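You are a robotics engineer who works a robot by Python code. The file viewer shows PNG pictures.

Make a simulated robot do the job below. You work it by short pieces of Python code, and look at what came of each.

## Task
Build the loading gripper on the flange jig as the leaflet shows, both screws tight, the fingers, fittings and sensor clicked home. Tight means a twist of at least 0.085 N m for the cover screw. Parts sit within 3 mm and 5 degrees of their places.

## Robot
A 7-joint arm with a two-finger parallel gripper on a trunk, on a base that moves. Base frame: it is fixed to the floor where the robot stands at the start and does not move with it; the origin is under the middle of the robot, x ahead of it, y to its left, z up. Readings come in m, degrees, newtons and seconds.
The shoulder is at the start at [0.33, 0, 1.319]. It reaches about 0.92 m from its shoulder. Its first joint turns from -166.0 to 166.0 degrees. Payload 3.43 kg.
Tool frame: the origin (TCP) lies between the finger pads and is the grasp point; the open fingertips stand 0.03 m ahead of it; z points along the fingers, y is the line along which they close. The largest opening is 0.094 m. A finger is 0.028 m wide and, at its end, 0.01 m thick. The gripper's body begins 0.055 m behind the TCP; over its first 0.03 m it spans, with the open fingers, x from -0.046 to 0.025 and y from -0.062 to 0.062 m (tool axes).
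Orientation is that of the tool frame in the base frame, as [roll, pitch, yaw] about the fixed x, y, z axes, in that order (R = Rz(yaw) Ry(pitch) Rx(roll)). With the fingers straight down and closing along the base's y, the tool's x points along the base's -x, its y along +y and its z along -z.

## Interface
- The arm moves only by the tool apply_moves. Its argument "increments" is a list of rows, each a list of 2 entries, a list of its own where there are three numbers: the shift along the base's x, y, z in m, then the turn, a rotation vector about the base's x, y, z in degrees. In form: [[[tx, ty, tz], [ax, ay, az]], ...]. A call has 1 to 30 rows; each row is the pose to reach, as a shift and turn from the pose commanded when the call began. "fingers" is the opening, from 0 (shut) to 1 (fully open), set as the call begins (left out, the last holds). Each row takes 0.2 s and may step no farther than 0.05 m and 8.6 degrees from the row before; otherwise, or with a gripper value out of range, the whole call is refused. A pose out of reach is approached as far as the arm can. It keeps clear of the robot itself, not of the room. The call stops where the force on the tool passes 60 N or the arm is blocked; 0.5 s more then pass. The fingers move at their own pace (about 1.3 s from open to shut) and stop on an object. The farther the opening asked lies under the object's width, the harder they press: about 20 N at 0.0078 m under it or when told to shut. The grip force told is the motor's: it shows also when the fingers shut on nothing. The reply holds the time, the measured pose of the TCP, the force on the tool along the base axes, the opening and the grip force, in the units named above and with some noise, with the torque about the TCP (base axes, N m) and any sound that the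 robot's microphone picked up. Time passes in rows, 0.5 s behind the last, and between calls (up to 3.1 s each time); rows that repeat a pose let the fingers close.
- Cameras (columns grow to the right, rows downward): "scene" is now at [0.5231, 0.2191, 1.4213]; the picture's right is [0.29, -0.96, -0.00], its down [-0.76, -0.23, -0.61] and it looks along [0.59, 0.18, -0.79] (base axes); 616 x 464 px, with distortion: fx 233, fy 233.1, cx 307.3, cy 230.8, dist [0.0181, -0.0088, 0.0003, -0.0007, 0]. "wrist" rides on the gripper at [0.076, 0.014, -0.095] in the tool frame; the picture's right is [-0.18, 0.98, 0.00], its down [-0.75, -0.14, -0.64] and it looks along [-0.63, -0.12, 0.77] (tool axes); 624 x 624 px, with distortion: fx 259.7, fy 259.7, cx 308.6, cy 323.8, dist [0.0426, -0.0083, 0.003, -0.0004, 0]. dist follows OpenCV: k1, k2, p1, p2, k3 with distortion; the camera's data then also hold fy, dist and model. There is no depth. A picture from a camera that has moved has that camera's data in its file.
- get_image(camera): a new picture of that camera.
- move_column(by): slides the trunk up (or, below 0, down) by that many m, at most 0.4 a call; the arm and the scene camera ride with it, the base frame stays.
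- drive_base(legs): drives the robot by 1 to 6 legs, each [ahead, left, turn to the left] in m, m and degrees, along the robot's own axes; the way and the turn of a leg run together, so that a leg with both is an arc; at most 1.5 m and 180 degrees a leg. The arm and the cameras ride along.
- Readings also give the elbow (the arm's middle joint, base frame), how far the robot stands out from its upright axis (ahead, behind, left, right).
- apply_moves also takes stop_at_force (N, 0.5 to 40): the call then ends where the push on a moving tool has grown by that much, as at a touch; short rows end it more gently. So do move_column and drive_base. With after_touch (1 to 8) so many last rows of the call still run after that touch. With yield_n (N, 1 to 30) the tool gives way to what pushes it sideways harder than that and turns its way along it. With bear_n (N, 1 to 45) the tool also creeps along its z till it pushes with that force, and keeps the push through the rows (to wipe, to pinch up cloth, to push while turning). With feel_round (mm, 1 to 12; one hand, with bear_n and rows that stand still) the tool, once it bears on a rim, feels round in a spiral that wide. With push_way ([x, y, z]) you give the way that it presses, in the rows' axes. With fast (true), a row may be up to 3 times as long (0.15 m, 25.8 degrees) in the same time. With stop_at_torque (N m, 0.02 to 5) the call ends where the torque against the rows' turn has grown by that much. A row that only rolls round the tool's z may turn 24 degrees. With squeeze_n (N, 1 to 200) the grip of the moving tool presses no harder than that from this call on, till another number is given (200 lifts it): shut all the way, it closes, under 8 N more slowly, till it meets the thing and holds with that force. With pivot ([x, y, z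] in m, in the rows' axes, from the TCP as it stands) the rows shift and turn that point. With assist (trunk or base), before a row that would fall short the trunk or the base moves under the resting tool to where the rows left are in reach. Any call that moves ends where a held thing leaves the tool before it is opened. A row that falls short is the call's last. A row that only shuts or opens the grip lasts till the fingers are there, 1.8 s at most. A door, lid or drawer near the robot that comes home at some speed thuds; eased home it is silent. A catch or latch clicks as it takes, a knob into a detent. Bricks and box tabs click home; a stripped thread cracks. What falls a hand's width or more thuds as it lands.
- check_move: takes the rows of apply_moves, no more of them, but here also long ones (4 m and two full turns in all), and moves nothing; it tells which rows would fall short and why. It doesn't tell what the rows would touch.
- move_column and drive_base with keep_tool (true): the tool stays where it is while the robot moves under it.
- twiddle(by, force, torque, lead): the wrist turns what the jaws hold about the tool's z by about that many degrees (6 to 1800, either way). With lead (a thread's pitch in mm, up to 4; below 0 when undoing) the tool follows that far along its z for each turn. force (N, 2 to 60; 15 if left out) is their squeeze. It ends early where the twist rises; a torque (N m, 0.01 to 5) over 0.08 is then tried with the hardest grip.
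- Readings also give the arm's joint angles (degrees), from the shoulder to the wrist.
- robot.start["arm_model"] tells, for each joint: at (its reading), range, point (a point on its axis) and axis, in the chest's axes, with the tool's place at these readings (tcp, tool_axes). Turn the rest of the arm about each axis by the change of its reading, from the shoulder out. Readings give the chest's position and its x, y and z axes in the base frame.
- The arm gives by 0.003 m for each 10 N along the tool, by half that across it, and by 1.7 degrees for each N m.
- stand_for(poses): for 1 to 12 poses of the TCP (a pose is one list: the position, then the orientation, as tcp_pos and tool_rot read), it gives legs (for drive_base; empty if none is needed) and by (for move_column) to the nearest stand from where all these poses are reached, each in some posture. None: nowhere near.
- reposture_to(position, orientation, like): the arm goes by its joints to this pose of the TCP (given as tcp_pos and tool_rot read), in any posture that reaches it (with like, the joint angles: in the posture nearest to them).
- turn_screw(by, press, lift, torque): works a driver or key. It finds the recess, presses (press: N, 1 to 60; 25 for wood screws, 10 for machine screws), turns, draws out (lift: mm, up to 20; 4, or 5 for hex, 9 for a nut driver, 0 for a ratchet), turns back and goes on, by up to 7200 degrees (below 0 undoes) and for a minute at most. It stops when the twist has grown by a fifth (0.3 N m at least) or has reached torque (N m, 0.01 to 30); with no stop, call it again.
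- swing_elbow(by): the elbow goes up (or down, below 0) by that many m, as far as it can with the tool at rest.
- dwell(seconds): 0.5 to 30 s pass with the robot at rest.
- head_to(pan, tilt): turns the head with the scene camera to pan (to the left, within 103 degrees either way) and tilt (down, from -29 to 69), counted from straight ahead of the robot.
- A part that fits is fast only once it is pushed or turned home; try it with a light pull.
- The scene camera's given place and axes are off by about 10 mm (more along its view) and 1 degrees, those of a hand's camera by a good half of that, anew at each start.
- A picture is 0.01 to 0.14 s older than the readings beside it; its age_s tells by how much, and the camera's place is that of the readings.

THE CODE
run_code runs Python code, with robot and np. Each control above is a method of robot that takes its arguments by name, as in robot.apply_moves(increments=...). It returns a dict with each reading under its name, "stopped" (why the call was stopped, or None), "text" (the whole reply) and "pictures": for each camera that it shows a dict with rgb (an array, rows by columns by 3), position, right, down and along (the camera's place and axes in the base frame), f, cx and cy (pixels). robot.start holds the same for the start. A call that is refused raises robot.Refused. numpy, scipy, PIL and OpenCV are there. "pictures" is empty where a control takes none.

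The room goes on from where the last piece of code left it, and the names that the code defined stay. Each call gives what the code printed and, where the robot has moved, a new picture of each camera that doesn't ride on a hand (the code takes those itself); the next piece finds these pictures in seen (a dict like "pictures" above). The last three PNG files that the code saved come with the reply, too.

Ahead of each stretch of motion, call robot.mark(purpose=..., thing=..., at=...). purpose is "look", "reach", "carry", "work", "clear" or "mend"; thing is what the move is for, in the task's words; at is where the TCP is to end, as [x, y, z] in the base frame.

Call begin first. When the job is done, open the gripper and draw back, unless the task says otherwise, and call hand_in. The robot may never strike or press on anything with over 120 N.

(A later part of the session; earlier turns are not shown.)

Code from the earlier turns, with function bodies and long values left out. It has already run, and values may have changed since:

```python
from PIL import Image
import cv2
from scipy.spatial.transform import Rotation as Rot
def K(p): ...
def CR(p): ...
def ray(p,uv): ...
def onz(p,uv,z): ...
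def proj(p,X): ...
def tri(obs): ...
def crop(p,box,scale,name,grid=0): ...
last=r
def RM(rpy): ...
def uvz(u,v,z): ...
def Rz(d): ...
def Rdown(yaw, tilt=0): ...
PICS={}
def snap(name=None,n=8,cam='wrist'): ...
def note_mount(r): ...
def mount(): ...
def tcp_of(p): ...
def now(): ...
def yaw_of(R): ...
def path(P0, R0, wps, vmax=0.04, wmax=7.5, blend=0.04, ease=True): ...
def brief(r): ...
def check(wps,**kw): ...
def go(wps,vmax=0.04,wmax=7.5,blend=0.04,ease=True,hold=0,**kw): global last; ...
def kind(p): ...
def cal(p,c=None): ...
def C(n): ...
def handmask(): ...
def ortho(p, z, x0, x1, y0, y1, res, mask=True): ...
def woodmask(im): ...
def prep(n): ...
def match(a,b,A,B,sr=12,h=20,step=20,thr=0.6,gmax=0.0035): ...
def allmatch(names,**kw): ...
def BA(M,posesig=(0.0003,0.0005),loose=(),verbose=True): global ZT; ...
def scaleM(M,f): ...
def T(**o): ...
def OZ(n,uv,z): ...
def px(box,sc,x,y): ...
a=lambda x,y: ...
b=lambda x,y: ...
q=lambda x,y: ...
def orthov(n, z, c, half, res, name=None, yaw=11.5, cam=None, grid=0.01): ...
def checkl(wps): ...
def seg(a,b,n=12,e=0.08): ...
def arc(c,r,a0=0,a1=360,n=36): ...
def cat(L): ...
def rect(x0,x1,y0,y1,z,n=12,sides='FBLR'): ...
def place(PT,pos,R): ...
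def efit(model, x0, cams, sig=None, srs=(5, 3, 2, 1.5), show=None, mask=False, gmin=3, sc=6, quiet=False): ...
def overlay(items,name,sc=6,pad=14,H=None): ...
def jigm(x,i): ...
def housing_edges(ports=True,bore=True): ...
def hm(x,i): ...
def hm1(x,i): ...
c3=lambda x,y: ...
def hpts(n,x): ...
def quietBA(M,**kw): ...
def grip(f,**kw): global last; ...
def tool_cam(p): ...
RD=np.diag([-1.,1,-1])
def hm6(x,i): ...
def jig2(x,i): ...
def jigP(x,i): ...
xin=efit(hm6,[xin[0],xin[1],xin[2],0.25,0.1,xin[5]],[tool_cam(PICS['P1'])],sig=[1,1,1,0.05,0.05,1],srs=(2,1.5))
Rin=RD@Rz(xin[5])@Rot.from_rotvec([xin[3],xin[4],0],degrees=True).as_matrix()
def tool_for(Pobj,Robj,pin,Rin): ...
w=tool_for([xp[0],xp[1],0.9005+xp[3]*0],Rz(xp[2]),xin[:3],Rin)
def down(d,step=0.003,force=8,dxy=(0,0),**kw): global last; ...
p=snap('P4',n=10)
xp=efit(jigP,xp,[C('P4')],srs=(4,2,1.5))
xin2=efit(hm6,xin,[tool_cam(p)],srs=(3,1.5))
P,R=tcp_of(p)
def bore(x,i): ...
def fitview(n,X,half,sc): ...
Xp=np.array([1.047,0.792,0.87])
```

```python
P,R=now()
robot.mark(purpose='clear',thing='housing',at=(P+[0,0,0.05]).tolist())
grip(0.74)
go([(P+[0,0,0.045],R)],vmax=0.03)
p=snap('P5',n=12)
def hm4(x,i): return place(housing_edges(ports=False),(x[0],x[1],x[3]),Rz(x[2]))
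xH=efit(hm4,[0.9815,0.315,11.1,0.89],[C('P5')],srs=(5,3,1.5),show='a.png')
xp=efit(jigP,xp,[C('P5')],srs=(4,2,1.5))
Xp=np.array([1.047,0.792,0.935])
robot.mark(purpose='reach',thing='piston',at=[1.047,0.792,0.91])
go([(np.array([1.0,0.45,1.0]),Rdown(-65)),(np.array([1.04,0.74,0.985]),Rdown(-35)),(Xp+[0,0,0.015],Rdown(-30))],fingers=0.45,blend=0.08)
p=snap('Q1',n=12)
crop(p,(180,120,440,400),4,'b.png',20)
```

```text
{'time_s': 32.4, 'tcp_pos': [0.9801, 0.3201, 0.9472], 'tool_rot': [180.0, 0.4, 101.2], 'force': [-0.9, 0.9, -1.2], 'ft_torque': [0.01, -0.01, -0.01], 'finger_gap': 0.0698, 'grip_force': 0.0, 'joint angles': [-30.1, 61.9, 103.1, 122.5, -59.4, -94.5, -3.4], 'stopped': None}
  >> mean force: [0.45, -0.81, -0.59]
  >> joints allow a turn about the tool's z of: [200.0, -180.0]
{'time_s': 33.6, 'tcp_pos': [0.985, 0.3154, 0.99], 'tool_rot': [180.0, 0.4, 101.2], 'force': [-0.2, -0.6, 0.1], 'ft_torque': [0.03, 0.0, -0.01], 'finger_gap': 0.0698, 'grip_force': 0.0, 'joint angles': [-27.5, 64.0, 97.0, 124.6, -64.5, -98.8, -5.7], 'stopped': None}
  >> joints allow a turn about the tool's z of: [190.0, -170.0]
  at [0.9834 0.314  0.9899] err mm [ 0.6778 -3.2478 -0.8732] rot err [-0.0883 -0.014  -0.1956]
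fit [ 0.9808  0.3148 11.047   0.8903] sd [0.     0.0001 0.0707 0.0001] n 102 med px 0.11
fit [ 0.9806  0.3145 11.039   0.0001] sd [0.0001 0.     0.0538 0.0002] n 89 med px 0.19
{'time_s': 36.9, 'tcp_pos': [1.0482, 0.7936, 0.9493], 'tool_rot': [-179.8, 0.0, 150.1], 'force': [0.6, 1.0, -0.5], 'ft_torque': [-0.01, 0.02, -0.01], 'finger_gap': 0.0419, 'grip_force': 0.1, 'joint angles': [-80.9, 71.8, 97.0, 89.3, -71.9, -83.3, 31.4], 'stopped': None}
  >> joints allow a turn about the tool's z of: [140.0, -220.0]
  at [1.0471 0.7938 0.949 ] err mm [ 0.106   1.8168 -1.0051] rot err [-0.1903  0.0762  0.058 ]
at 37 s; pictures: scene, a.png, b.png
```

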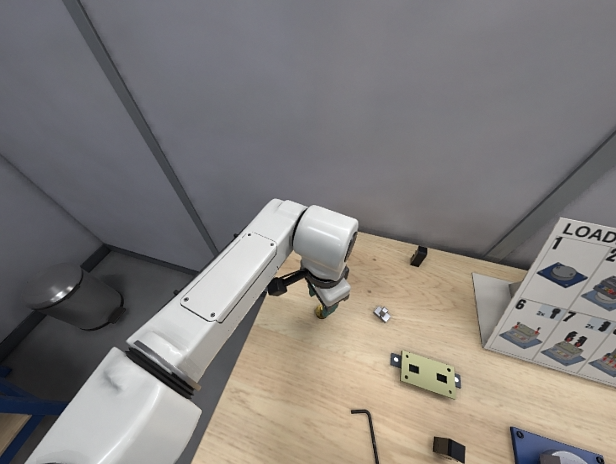

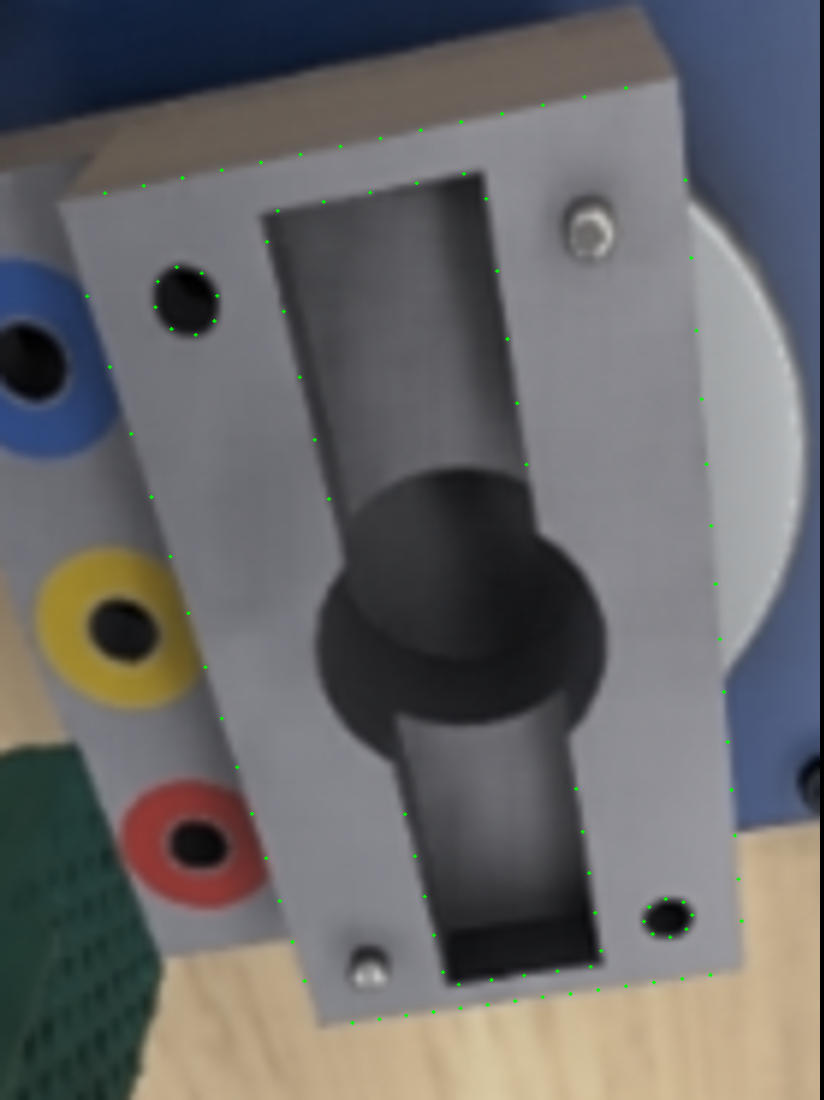

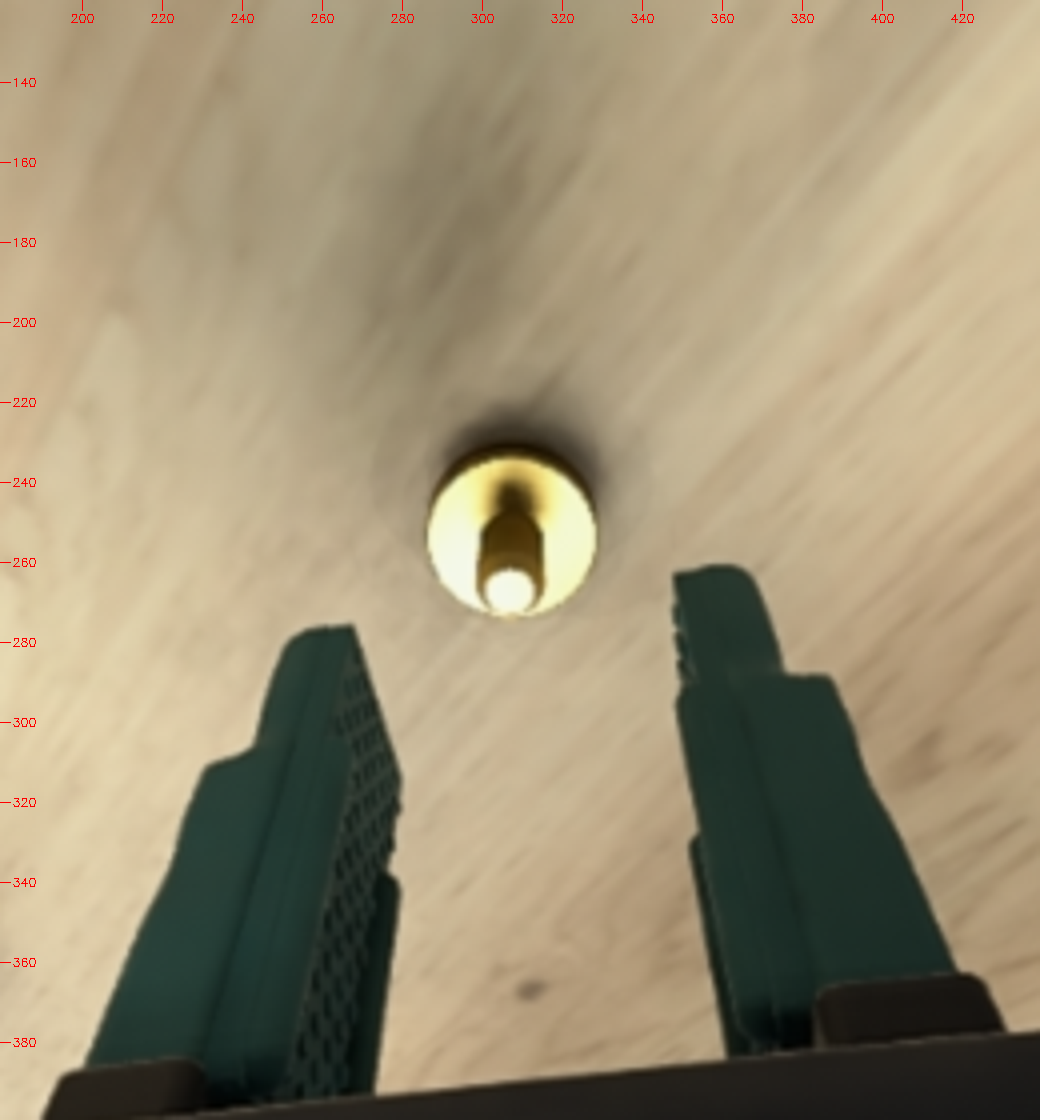

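```python
def sil(c,r,z0,z1,cam,n=5):
    # the two outline edges of an upright cylinder as seen from cam (c: axis x,y in the same frame)
    d=np.array(cam[:2])-np.array(c[:2]);D=np.linalg.norm(d);a=np.arctan2(d[1],d[0]);b=np.arccos(min(1,r/D));out=[]
    for sg in(-1,1):
        q=np.array(c[:2])+r*np.array([np.cos(a+sg*b),np.sin(a+sg*b)]);out.append(seg((*q,z0),(*q,z1),n))
    return out
def near_arc(c,r,z,cam,half=70,n=10,far=False):
    a=np.degrees(np.arctan2(cam[1]-c[1],cam[0]-c[0]))+(180 if far else 0);return arc((c[0],c[1],z),r,a-half,a+half,n)
cams=[C('Q1'),C('A1')]
def pist(x,i):
    cx,cy,r,zd,rs,rt,zt,z0=x;cp=cams[i]['position'];c=(cx,cy)
    return cat([near_arc(c,r,zd,cp,135,24),arc((cx,cy,zt),rt,n=12),near_arc(c,r,z0,cp,50,8)]+sil(c,rs,zd+.002,zt-.006,cp))
xq=efit(pist,[1.047,0.792,0.015,0.868,0.006,0.004,0.889,0.860],cams,show='a.png',sc=10,srs=(4,3,2,1.5),sig=[1,1,1,1,1,1,1,0.0005])
tc=tool_cam(PICS['Q1'])
def ony(c,uv,y): o,d=ray(c,uv);return (o+d*(y-o[1])/d[1])*1e3
print('gap42',ony(tc,(267.7,275.5),-0.021),ony(tc,(280,313),-0.021),onz(tc,(267.7,275.5),0.03)*1e3,onz(tc,(280,313),0.03)*1e3,onz(tc,(347.3,262.7),0.03)*1e3)
for uv,y in(((222.3,282.8),-.047),((238.7,320),-.047),((398.5,254.3),.047),((396.8,299),.047)): print(ony(tc,uv,y),onz(tc,uv,0.03)*1e3)
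```

```text
fit [1.0466 0.7894 0.0153 0.8692 0.0058 0.004  0.8882 0.8602] sd [0.0001 0.0001 0.0001 0.0002 0.0001 0.0001 0.0002 0.0003] n 106 med px 0.2
gap42 [ 16.2244 -21.      23.2271] [ -9.4097 -21.      24.0574] [ 12.7228 -22.9047  30.    ] [-13.7166 -22.6598  30.    ] [12.7691 20.9288 30.    ]
[ 15.0425 -47.      25.3173] [ 12.6177 -49.2877  30.    ]
[-10.7647 -47.      24.7436] [-14.6113 -49.58    30.    ]
[13.3388 47.     28.9738] [12.8089 47.2773 30.    ]
[-14.2898  47.      28.3911] [-15.4781  47.4368  30.    ]
at 37 s; pictures: a.png
```

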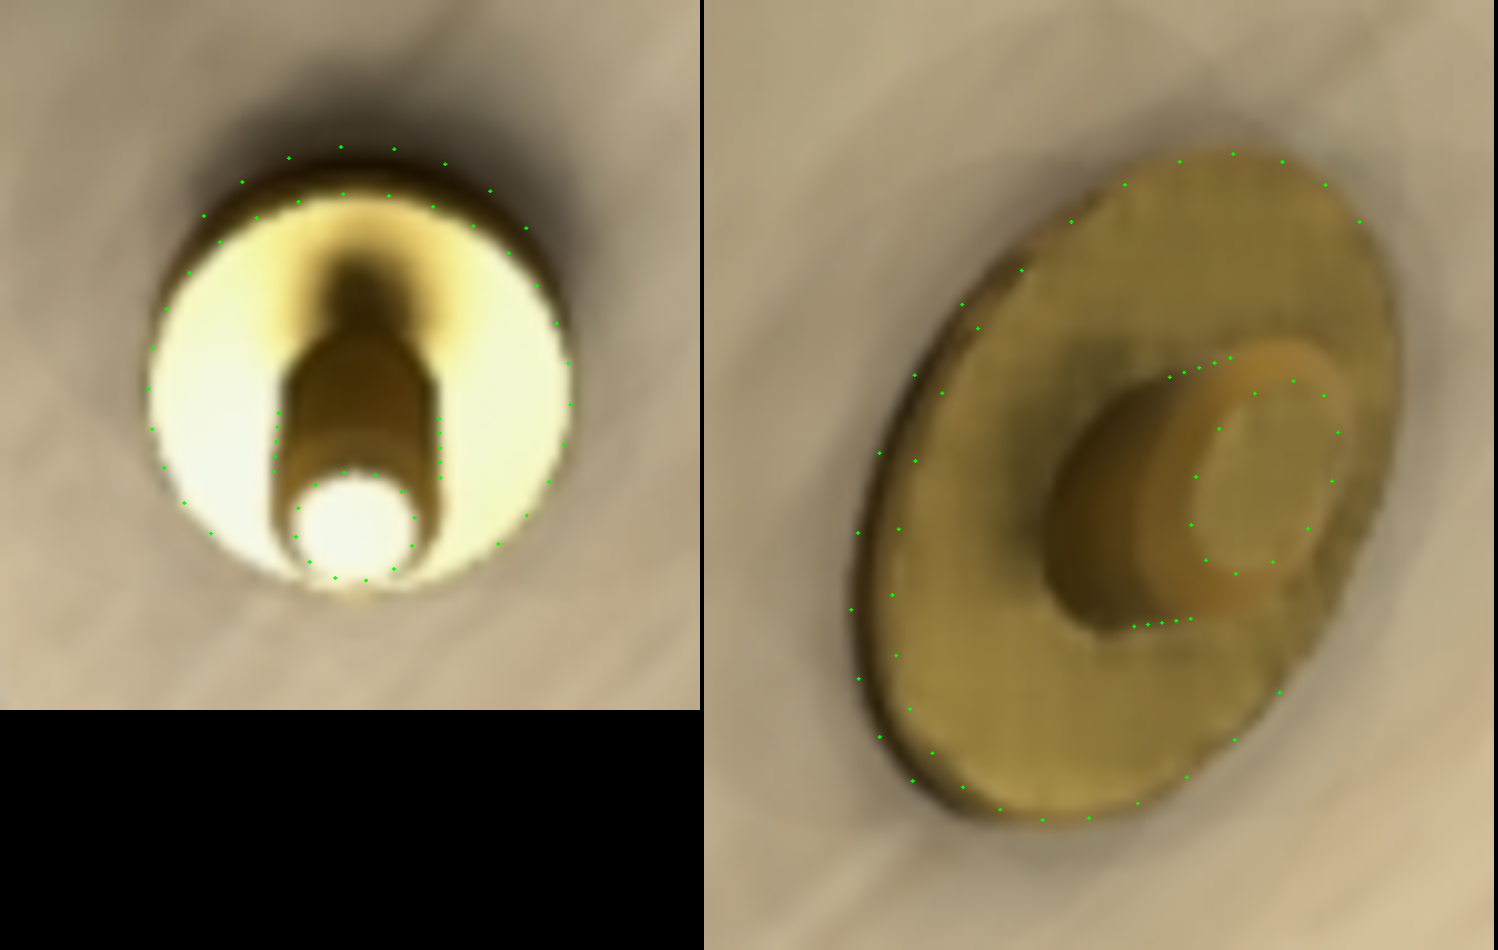

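```python
TOFF=np.array([0.0,-0.0008,0.0])   # middle of the jaws in my camera-based tool frame
def over(X,R): return (np.array(X)-R@TOFF,R)
cams=[C('Q1')]
x1=efit(pist,xq,cams,srs=(2,1.5),sig=[1,1]+[1e-6]*6)
R=Rdown(-30)
go([over([x1[0],x1[1],0.9077],R)],vmax=0.025,fingers=0.28)
p=snap('Q2',n=10);cams=[C('Q2')]
crop(p,(220,200,400,380),5,'a.png',20)
P,R=tcp_of(p);print(R.T@(np.array([x1[0],x1[1],0.8882])-P)*1e3)
```

```text
fit [1.0466 0.7894 0.0153 0.8692 0.0058 0.004  0.8882 0.8602] sd [0.0001 0.0001 0.     0.     0.     0.     0.     0.    ] n 62 med px 0.15
{'time_s': 38.2, 'tcp_pos': [1.0462, 0.7899, 0.9097], 'tool_rot': [179.6, -0.2, 150.1], 'force': [1.0, 0.1, -0.1], 'ft_torque': [-0.01, -0.01, 0.02], 'finger_gap': 0.0257, 'grip_force': 0.0, 'joint angles': [-80.4, 69.3, 99.9, 87.2, -68.9, -79.7, 31.5], 'stopped': None}
  >> joints allow a turn about the tool's z of: [140.0, -240.0]
  at [1.0472 0.7898 0.9096] err mm [ 0.155  -0.3265  1.9489] rot err [ 0.4844 -0.0557  0.1597]
[ 0.2268 -0.7615 21.4445]
at 38 s; pictures: scene, a.png
```

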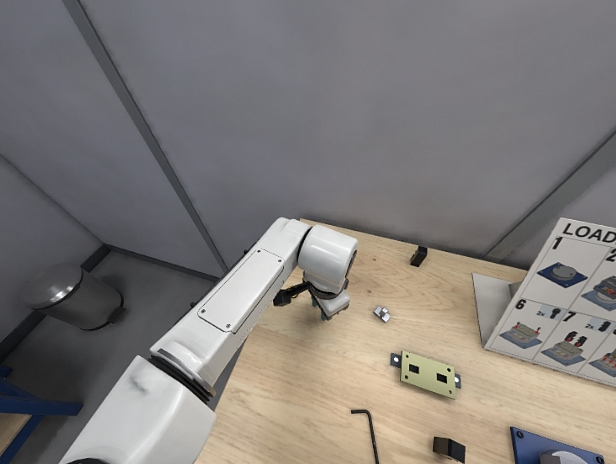

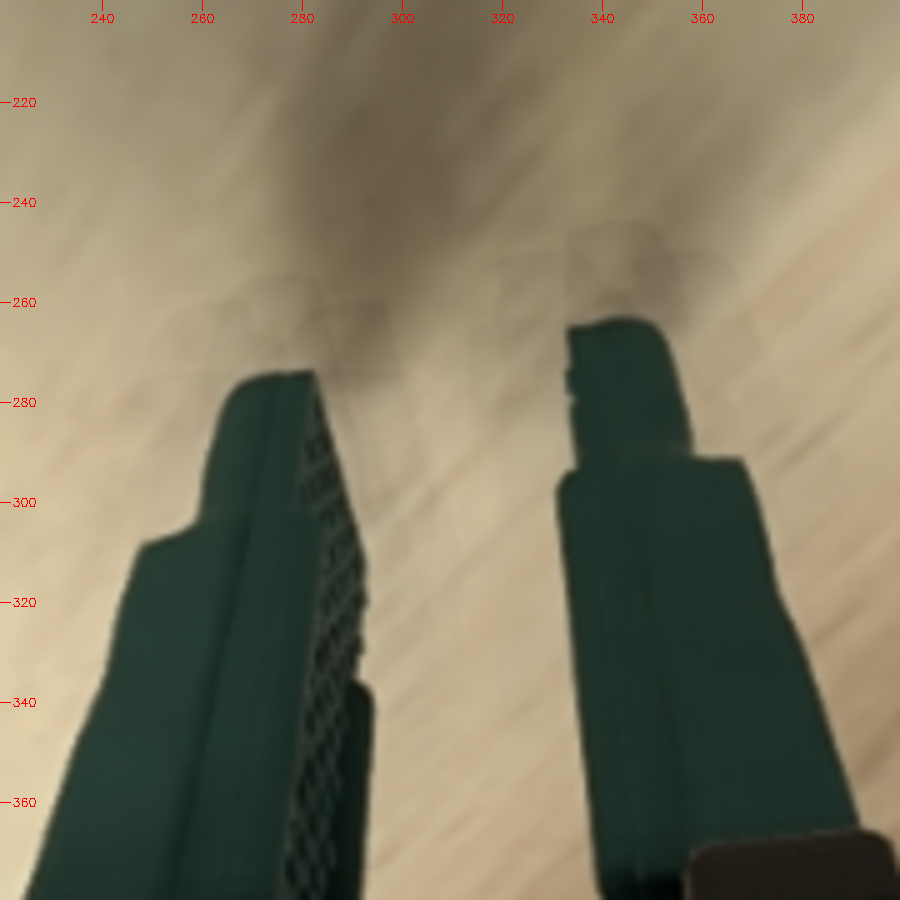

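```python
print(last['text'])
p=snap('Q3',n=4);sc_=snap('S2',n=8,cam='scene')
Image.fromarray(np.hstack([PICS['Q1']['rgb'],p['rgb']])).resize((1872,936),Image.BICUBIC).save('a.png')
crop(sc_,(190,190,500,464),5,'b.png',20)
```

```text
time_s: 38.2
tcp_pos: [1.0462, 0.7899, 0.9097]
tool_rot: [179.6, -0.2, 150.1]
force: [1.0, 0.1, -0.1]
ft_torque: [-0.01, -0.01, 0.02]
finger_gap: 0.0257
grip_force: 0.0
joint angles: [-80.4, 69.3, 99.9, 87.2, -68.9, -79.7, 31.5]
elbow: [0.7241, 0.8078, 1.1904]
joints allow a turn about the tool's z of: [140.0, -240.0]
trunk travel left (down, up): [-0.521, 0.089]
robot x, y, heading: [0.3808, 0.3938, 12.4]
stands out: [0.786, 0.45, 0.408, 0.333]
chest position: [0.7058, 0.4622, 1.3242]
chest axes: [[0.9775, 0.2108, -0.0002], [-0.2108, 0.9775, -0.0001], [0.0001, 0.0002, 1.0]]
head pan, tilt: [16.6, 52.1]
at 38 s; pictures: a.png, b.png
```

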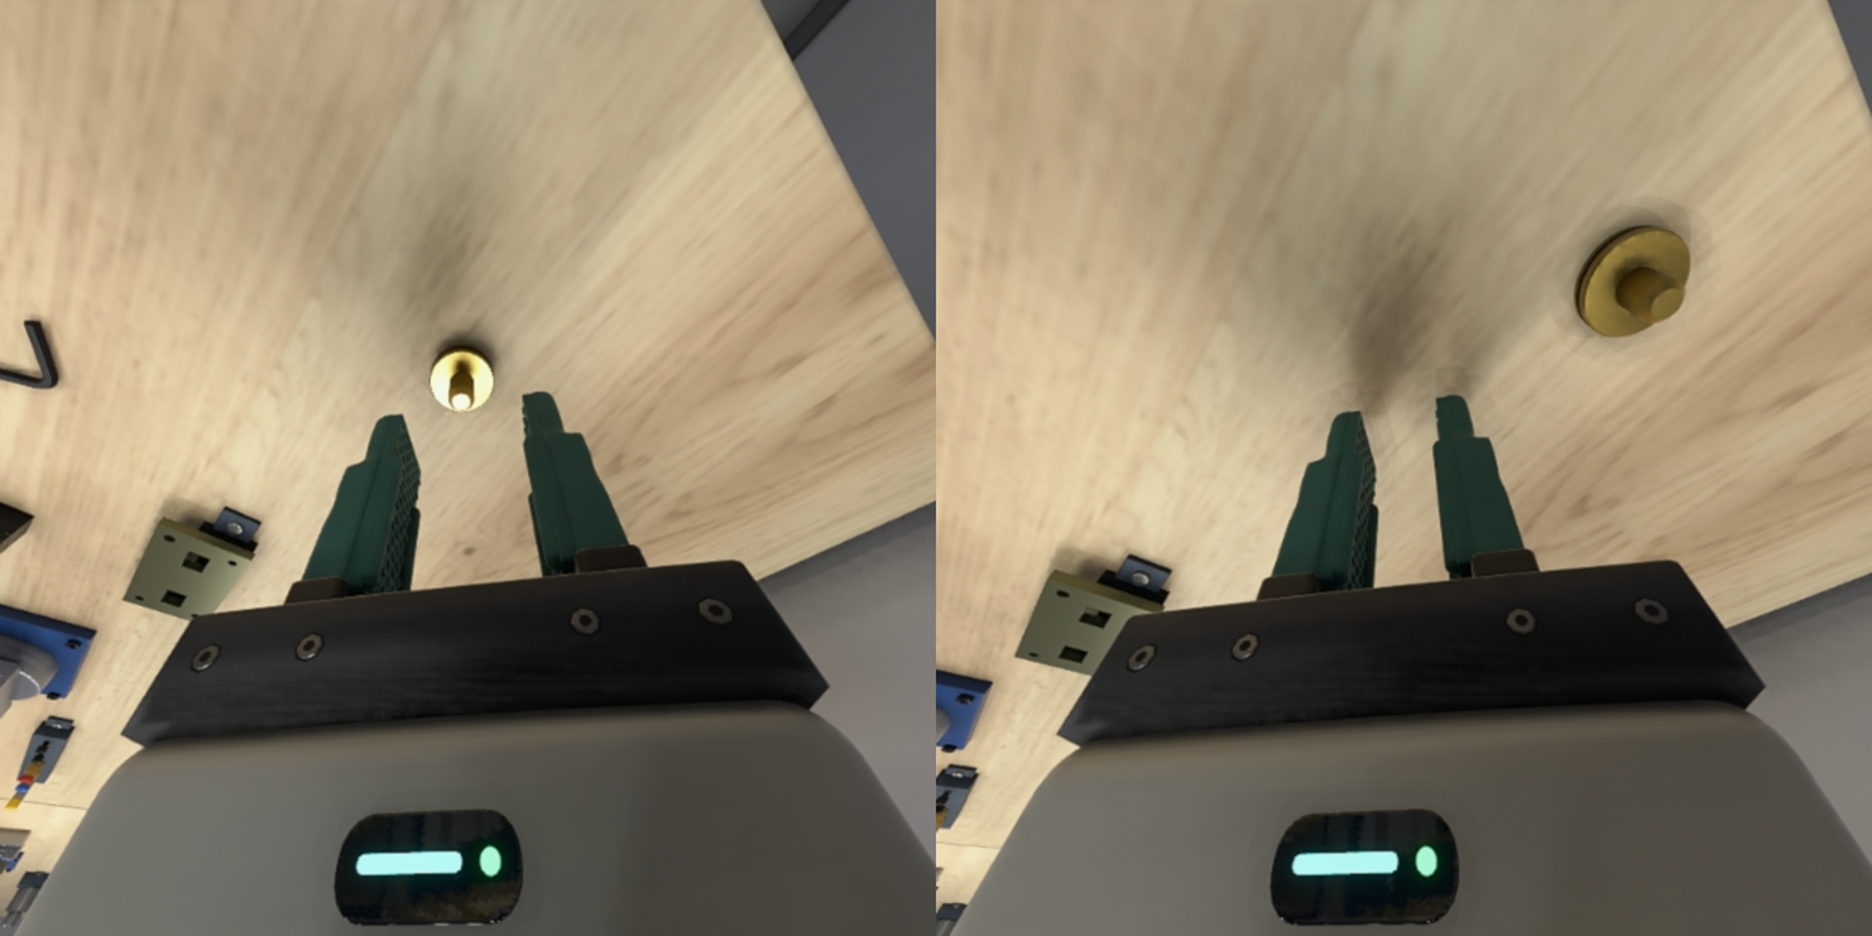

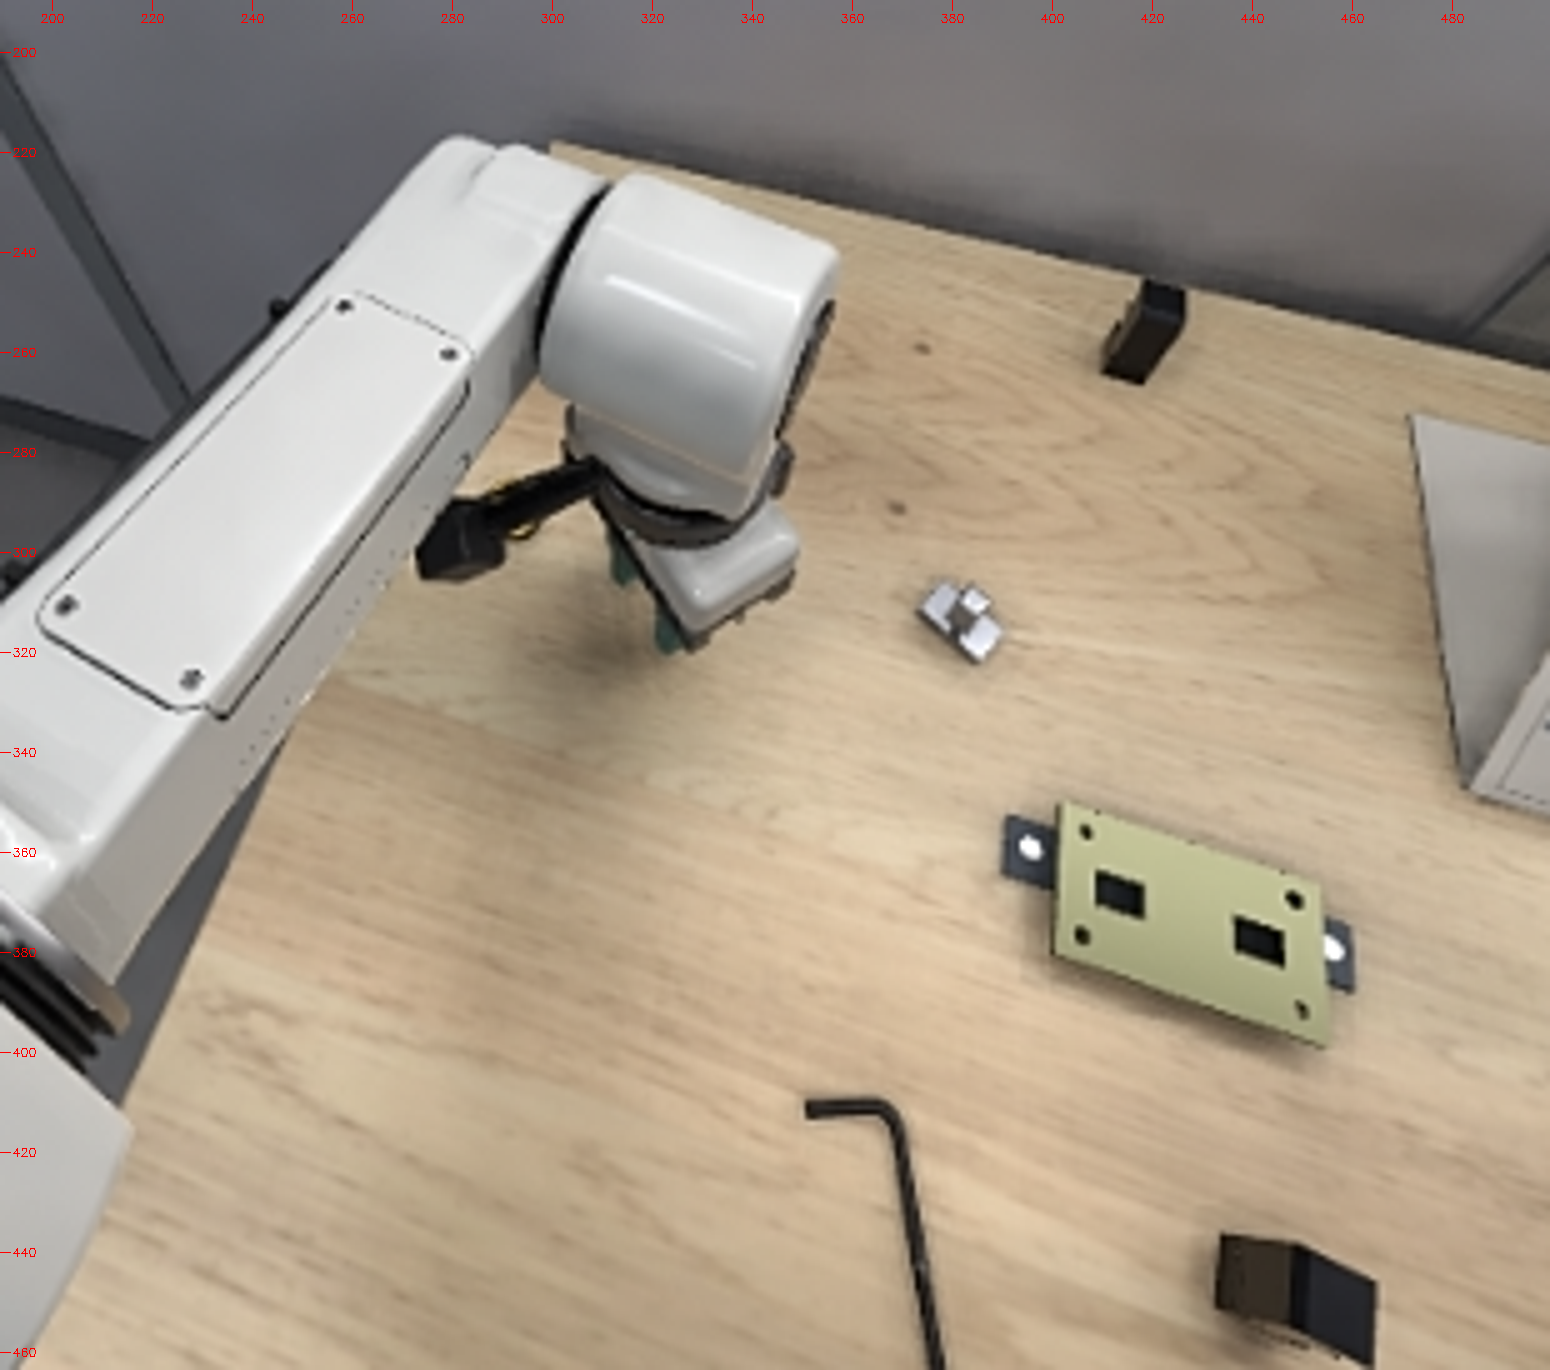

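```python
X=OZ('Q3',(466,188),0.869);print(X)
cams=[C('Q3')]
x1=efit(pist,[X[0],X[1],*xq[2:]],cams,srs=(5,3,2,1.5),sig=[1,1]+[1e-6]*6,show='a.png')
P,R0=now();R=Rdown(-30)
robot.mark(purpose='mend',thing='piston',at=[x1[0],x1[1],0.908])
go([(P+[0,0,0.025],R),over([x1[0],x1[1],0.935],R)],vmax=0.03,blend=0.025,fingers=0.34)
p=snap('Q4',n=10);cams=[C('Q4')]
x1=efit(pist,x1,cams,srs=(5,3,2,1.5),sig=[1,1]+[1e-6]*6)
crop(p,(200,160,440,380),4,'b.png',20)
```

```text
[1.0564 0.8771 0.869 ]
fit [1.0578 0.8765 0.0153 0.8692 0.0058 0.004  0.8882 0.8602] sd [0.     0.0001 0.     0.     0.     0.     0.     0.    ] n 61 med px 0.2
{'time_s': 39.9, 'tcp_pos': [1.0578, 0.8768, 0.9349], 'tool_rot': [-179.7, 0.0, 150.1], 'force': [-0.2, -0.3, 0.8], 'ft_torque': [0.04, 0.0, -0.01], 'finger_gap': 0.0317, 'grip_force': 0.1, 'joint angles': [-77.8, 72.1, 95.1, 71.5, -74.5, -79.9, 46.2], 'stopped': None}
  >> joints allow a turn about the tool's z of: [120.0, -250.0]
  at [1.057  0.8764 0.9341] err mm [-1.1712 -0.7668 -0.8894] rot err [-0.2444  0.1536  0.1295]
fit [1.0564 0.8763 0.0153 0.8692 0.0058 0.004  0.8882 0.8602] sd [0.0001 0.0001 0.     0.     0.     0.     0.     0.    ] n 61 med px 0.12
at 40 s; pictures: scene, a.png, b.png
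```

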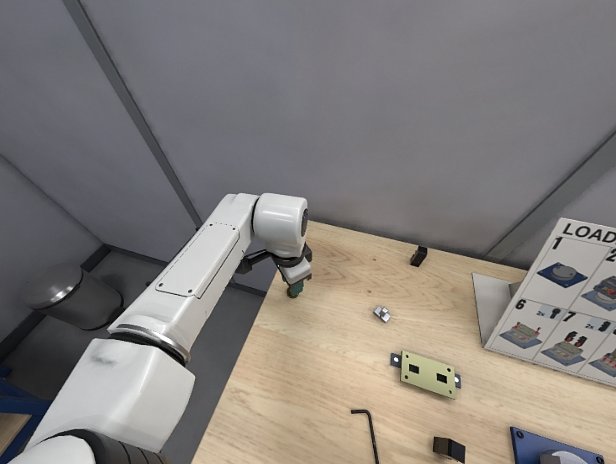

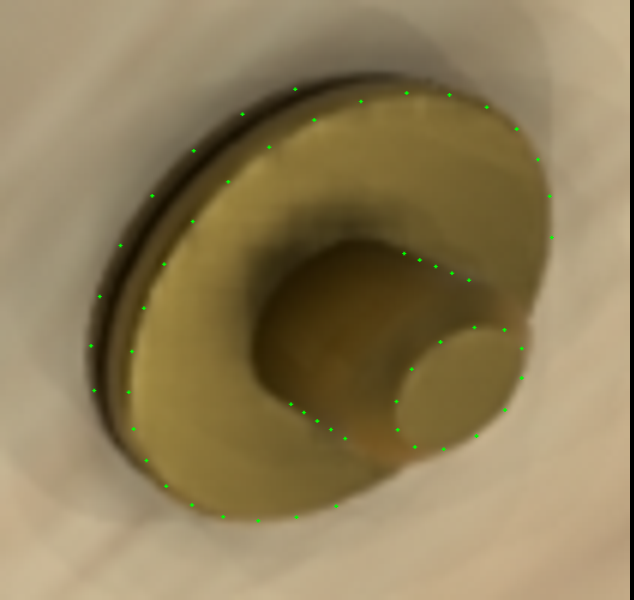

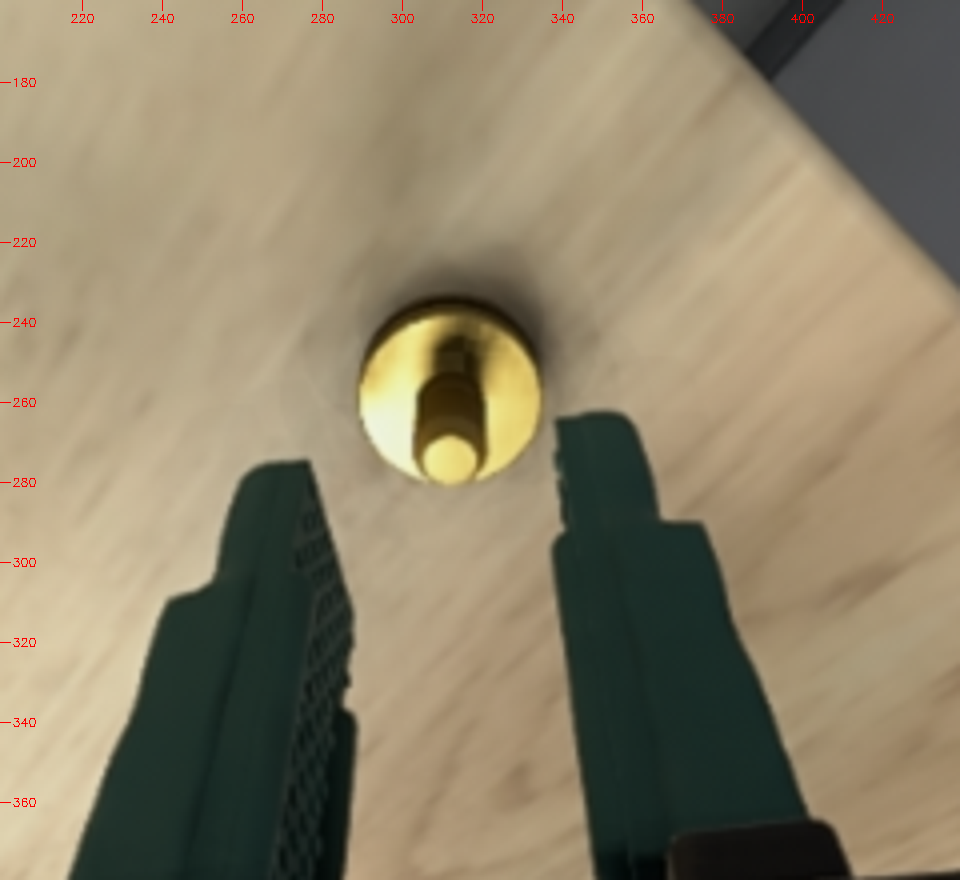

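```python
robot.mark(purpose='reach',thing='piston',at=[x1[0],x1[1],0.908])
go([over([x1[0],x1[1],0.9075],Rdown(-30))],vmax=0.02)
p=snap('Q5',n=10);cams=[C('Q5')]
x2=efit(pist,x1,cams,srs=(5,3,2,1.5),sig=[1,1]+[1e-6]*6,show='b.png')
crop(p,(220,200,400,380),5,'a.png',20)
P,R=tcp_of(p);print(R.T@(np.array([x2[0],x2[1],0.8882])-P)*1e3)
```

```text
{'time_s': 40.9, 'tcp_pos': [1.0597, 0.8774, 0.9072], 'tool_rot': [179.9, 0.2, 149.6], 'force': [-0.4, -0.4, -0.1], 'ft_torque': [0.02, 0.01, 0.0], 'finger_gap': 0.0317, 'grip_force': 0.0, 'joint angles': [-77.3, 69.7, 95.7, 69.0, -72.8, -77.6, 48.0], 'stopped': None}
  >> joints allow a turn about the tool's z of: [120.0, -230.0]
  at [1.0584 0.8759 0.9071] err mm [ 1.5357 -1.1182 -0.4355] rot err [-0.0834 -0.1265 -0.4209]
fit [1.0575 0.8743 0.0153 0.8692 0.0058 0.004  0.8882 0.8602] sd [0.0001 0.0001 0.     0.     0.     0.     0.     0.    ] n 60 med px 0.12
[-0.0498 -1.8521 18.865 ]
at 41 s; pictures: scene, b.png, a.png
```

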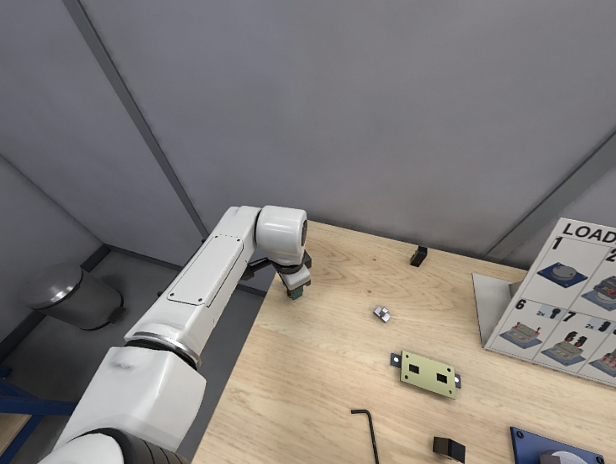

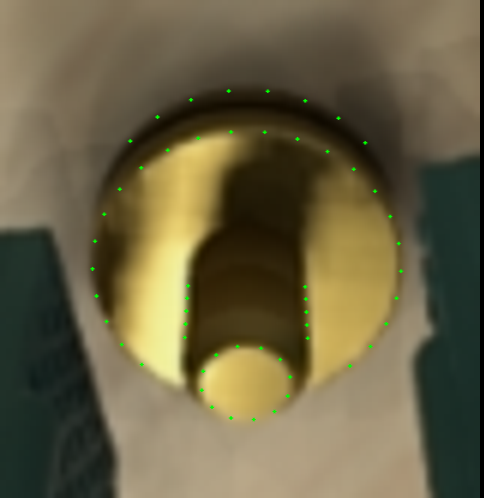

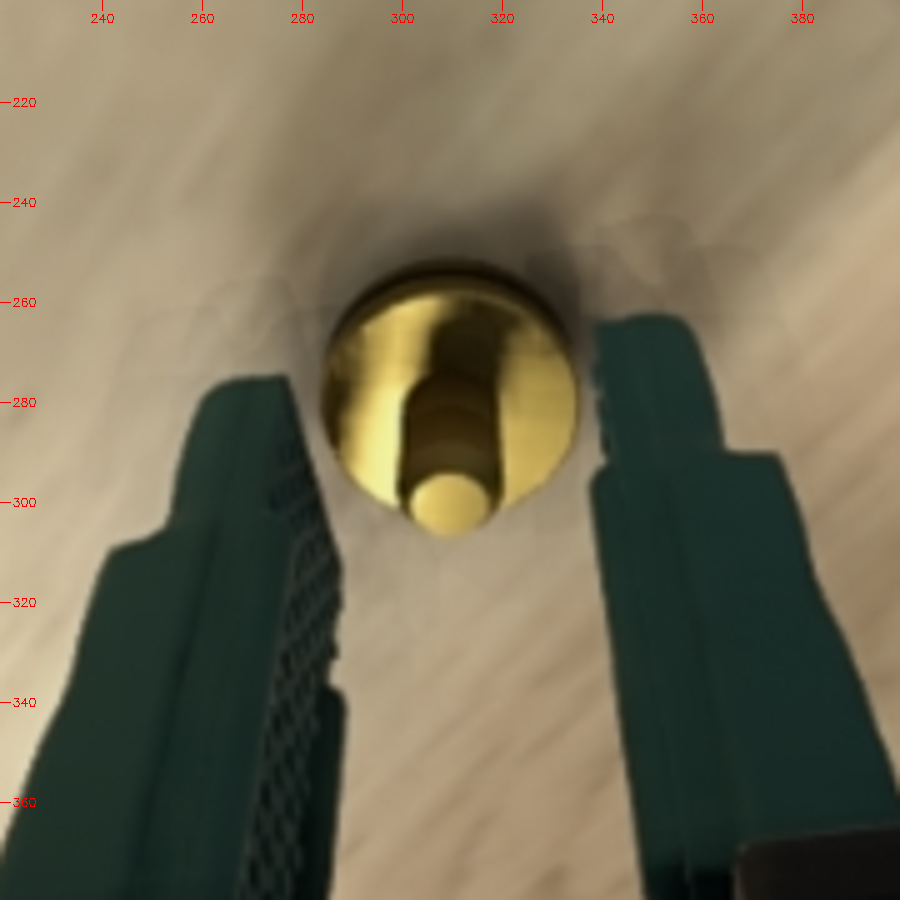

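```python
grip(0.0)
p=snap('Q6',n=10);tc=tool_cam(p)
def pist_in(x,i):
    # piston in the tool frame: x[:3] = centre of its underside, x[3:5] = lean (deg)
    Ro=RD@Rot.from_rotvec([x[3],x[4],0],degrees=True).as_matrix();cp=Ro.T@(tc['position']-x[:3]);c=(0,0)
    return place(cat([near_arc(c,0.0153,0.009,cp,45,14),arc((0,0,0.028),0.004,n=14)]),x[:3],Ro)
xin=efit(pist_in,[0,-0.0008,0.047,0,0],[tc],sig=[1,1,0.001,1,1],srs=(4,2,1.5),show='b.png',sc=12)
crop(p,(240,220,380,360),6,'a.png',20)
```

```text
{'time_s': 41.9, 'tcp_pos': [1.0569, 0.8766, 0.9085], 'tool_rot': [179.9, 0.2, 149.6], 'force': [0.3, 0.4, -0.4], 'ft_torque': [0.01, 0.01, -0.01], 'finger_gap': 0.0111, 'grip_force': 20.2, 'joint angles': [-77.5, 69.7, 95.7, 69.3, -72.8, -77.7, 47.9], 'stopped': None}
  >> mean force: [0.2, 0.07, -0.32]
  >> joints allow a turn about the tool's z of: [120.0, -230.0]
fit [ 0.0048 -0.0016  0.0447 -2.0565  6.9788] sd [0.0003 0.0004 0.0012 0.948  1.4903] n 29 med px 0.14
at 42 s; pictures: scene, b.png, a.png
```

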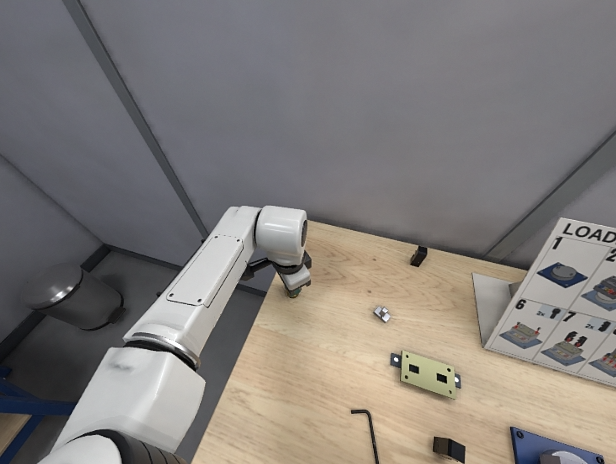

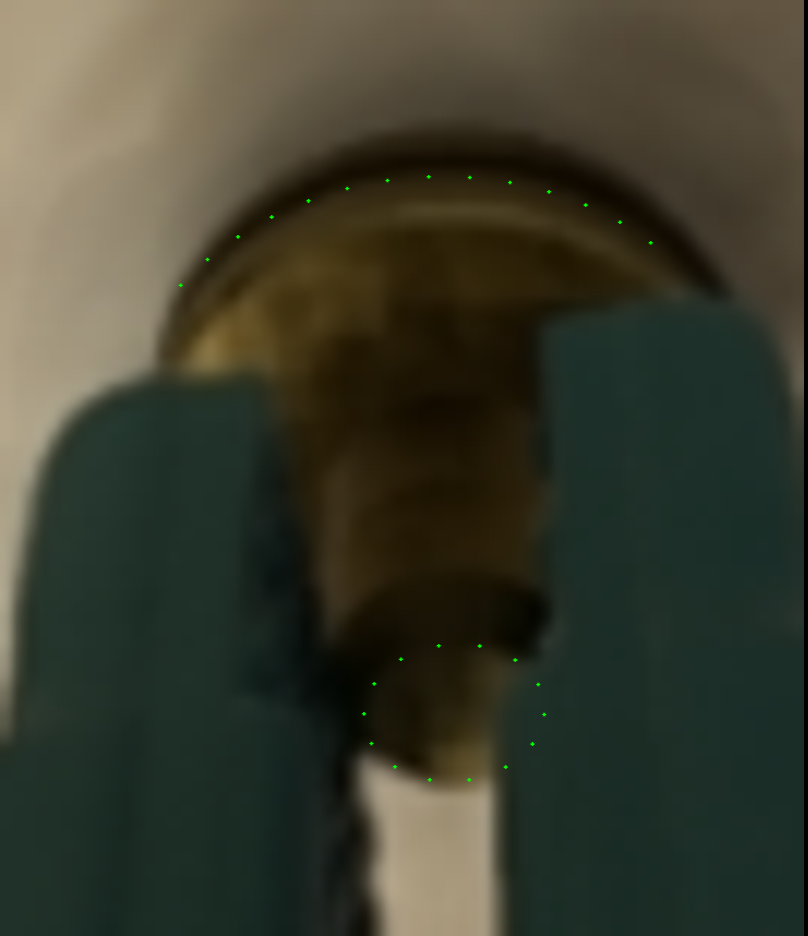

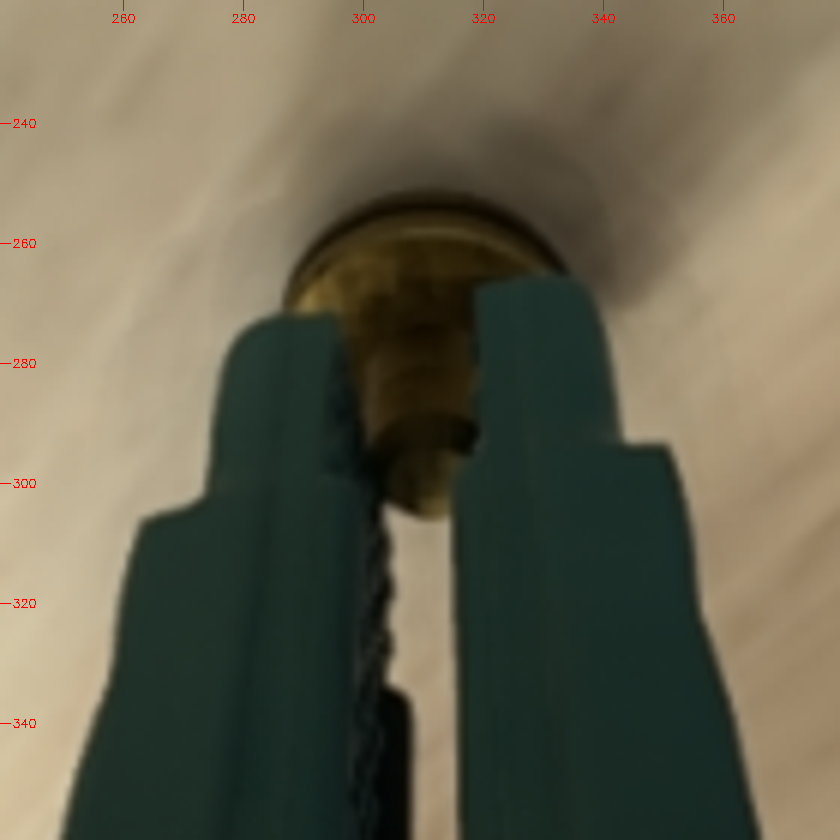

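```python
HC=np.array([0.9812,0.315,0.890]);HYAW=11.08
def Hp(x,y,z): return HC+Rz(HYAW)@np.array([x,y,z])
pin=np.array([0.0002,-0.0008,0.047])
P,R=now();Rj=Rdown(-30)
T1=Hp(0,0,0.042+0.008)-Rj@pin
robot.mark(purpose='carry',thing='piston',at=(T1-[0,0,0.025]).tolist())
go([(P+[0,-0.005,0.09],R),(T1+[0.005,0.04,0.03],Rj),(T1,Rj)],blend=0.07)
p=snap('Q7',n=12);tc=tool_cam(p)
def hvis(x,i):
    return place(housing_edges(ports=True),(x[0],x[1],x[3]),Rz(x[2]))
def finger_mask(p,extra=None,grow=7):
    h=cv2.cvtColor(cv2.GaussianBlur(p['rgb'],(0,0),1),cv2.COLOR_RGB2HSV)
    m=((h[...,0]>60)&(h[...,0]<100)&(h[...,1]>50)).astype(np.uint8);m[:240]=0
    m=cv2.morphologyEx(m,cv2.MORPH_OPEN,np.ones((3,3),np.uint8))
    cv2.fillPoly(m,[np.array([(0,624),(70,490),(95,400),(490,355),(555,380),(624,570),(624,624)])],1)
    if extra is not None: cv2.fillConvexPoly(m,cv2.convexHull(np.int32(proj(tool_cam(p),extra))),1)
    return 1-cv2.dilate(m,np.ones((grow,grow),np.uint8))
ext=np.vstack([arc(pin,0.0155)[0],arc(pin-[0,0,0.03],0.008)[0]])
xH=efit(hvis,[*HC[:2],HYAW,0.89],[C('Q7')],srs=(5,3,1.5),show='a.png',mask=finger_mask(p,ext))
P,R=tcp_of(p);print('piston',P+R@pin)
Image.fromarray(np.hstack([np.array(Image.fromarray(PICS[n]['rgb']).crop((270,240,350,320)).resize((800,800),Image.BICUBIC)) for n in('Q6','Q7')])).save('b.png')
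```

```text
{'time_s': 46.0, 'tcp_pos': [0.9825, 0.321, 0.9863], 'tool_rot': [-179.9, -0.2, 150.2], 'force': [0.3, -0.1, 0.1], 'ft_torque': [0.0, -0.03, 0.0], 'finger_gap': 0.0111, 'grip_force': 20.1, 'joint angles': [-28.2, 65.4, 98.6, 124.7, -65.1, -97.2, -54.9], 'stopped': None}
  >> joints allow a turn about the tool's z of: [240.0, -130.0]
  at [0.9827 0.32   0.9858] err mm [ 0.9695  4.3918 -1.1525] rot err [-0.1428  0.2577  0.2792]
fit [ 0.9824  0.3144 11.173   0.8895] sd [0.0001 0.0001 0.0713 0.0002] n 104 med px 0.15
piston [0.982  0.3193 0.9389]
at 46 s; pictures: scene, a.png, b.png
```

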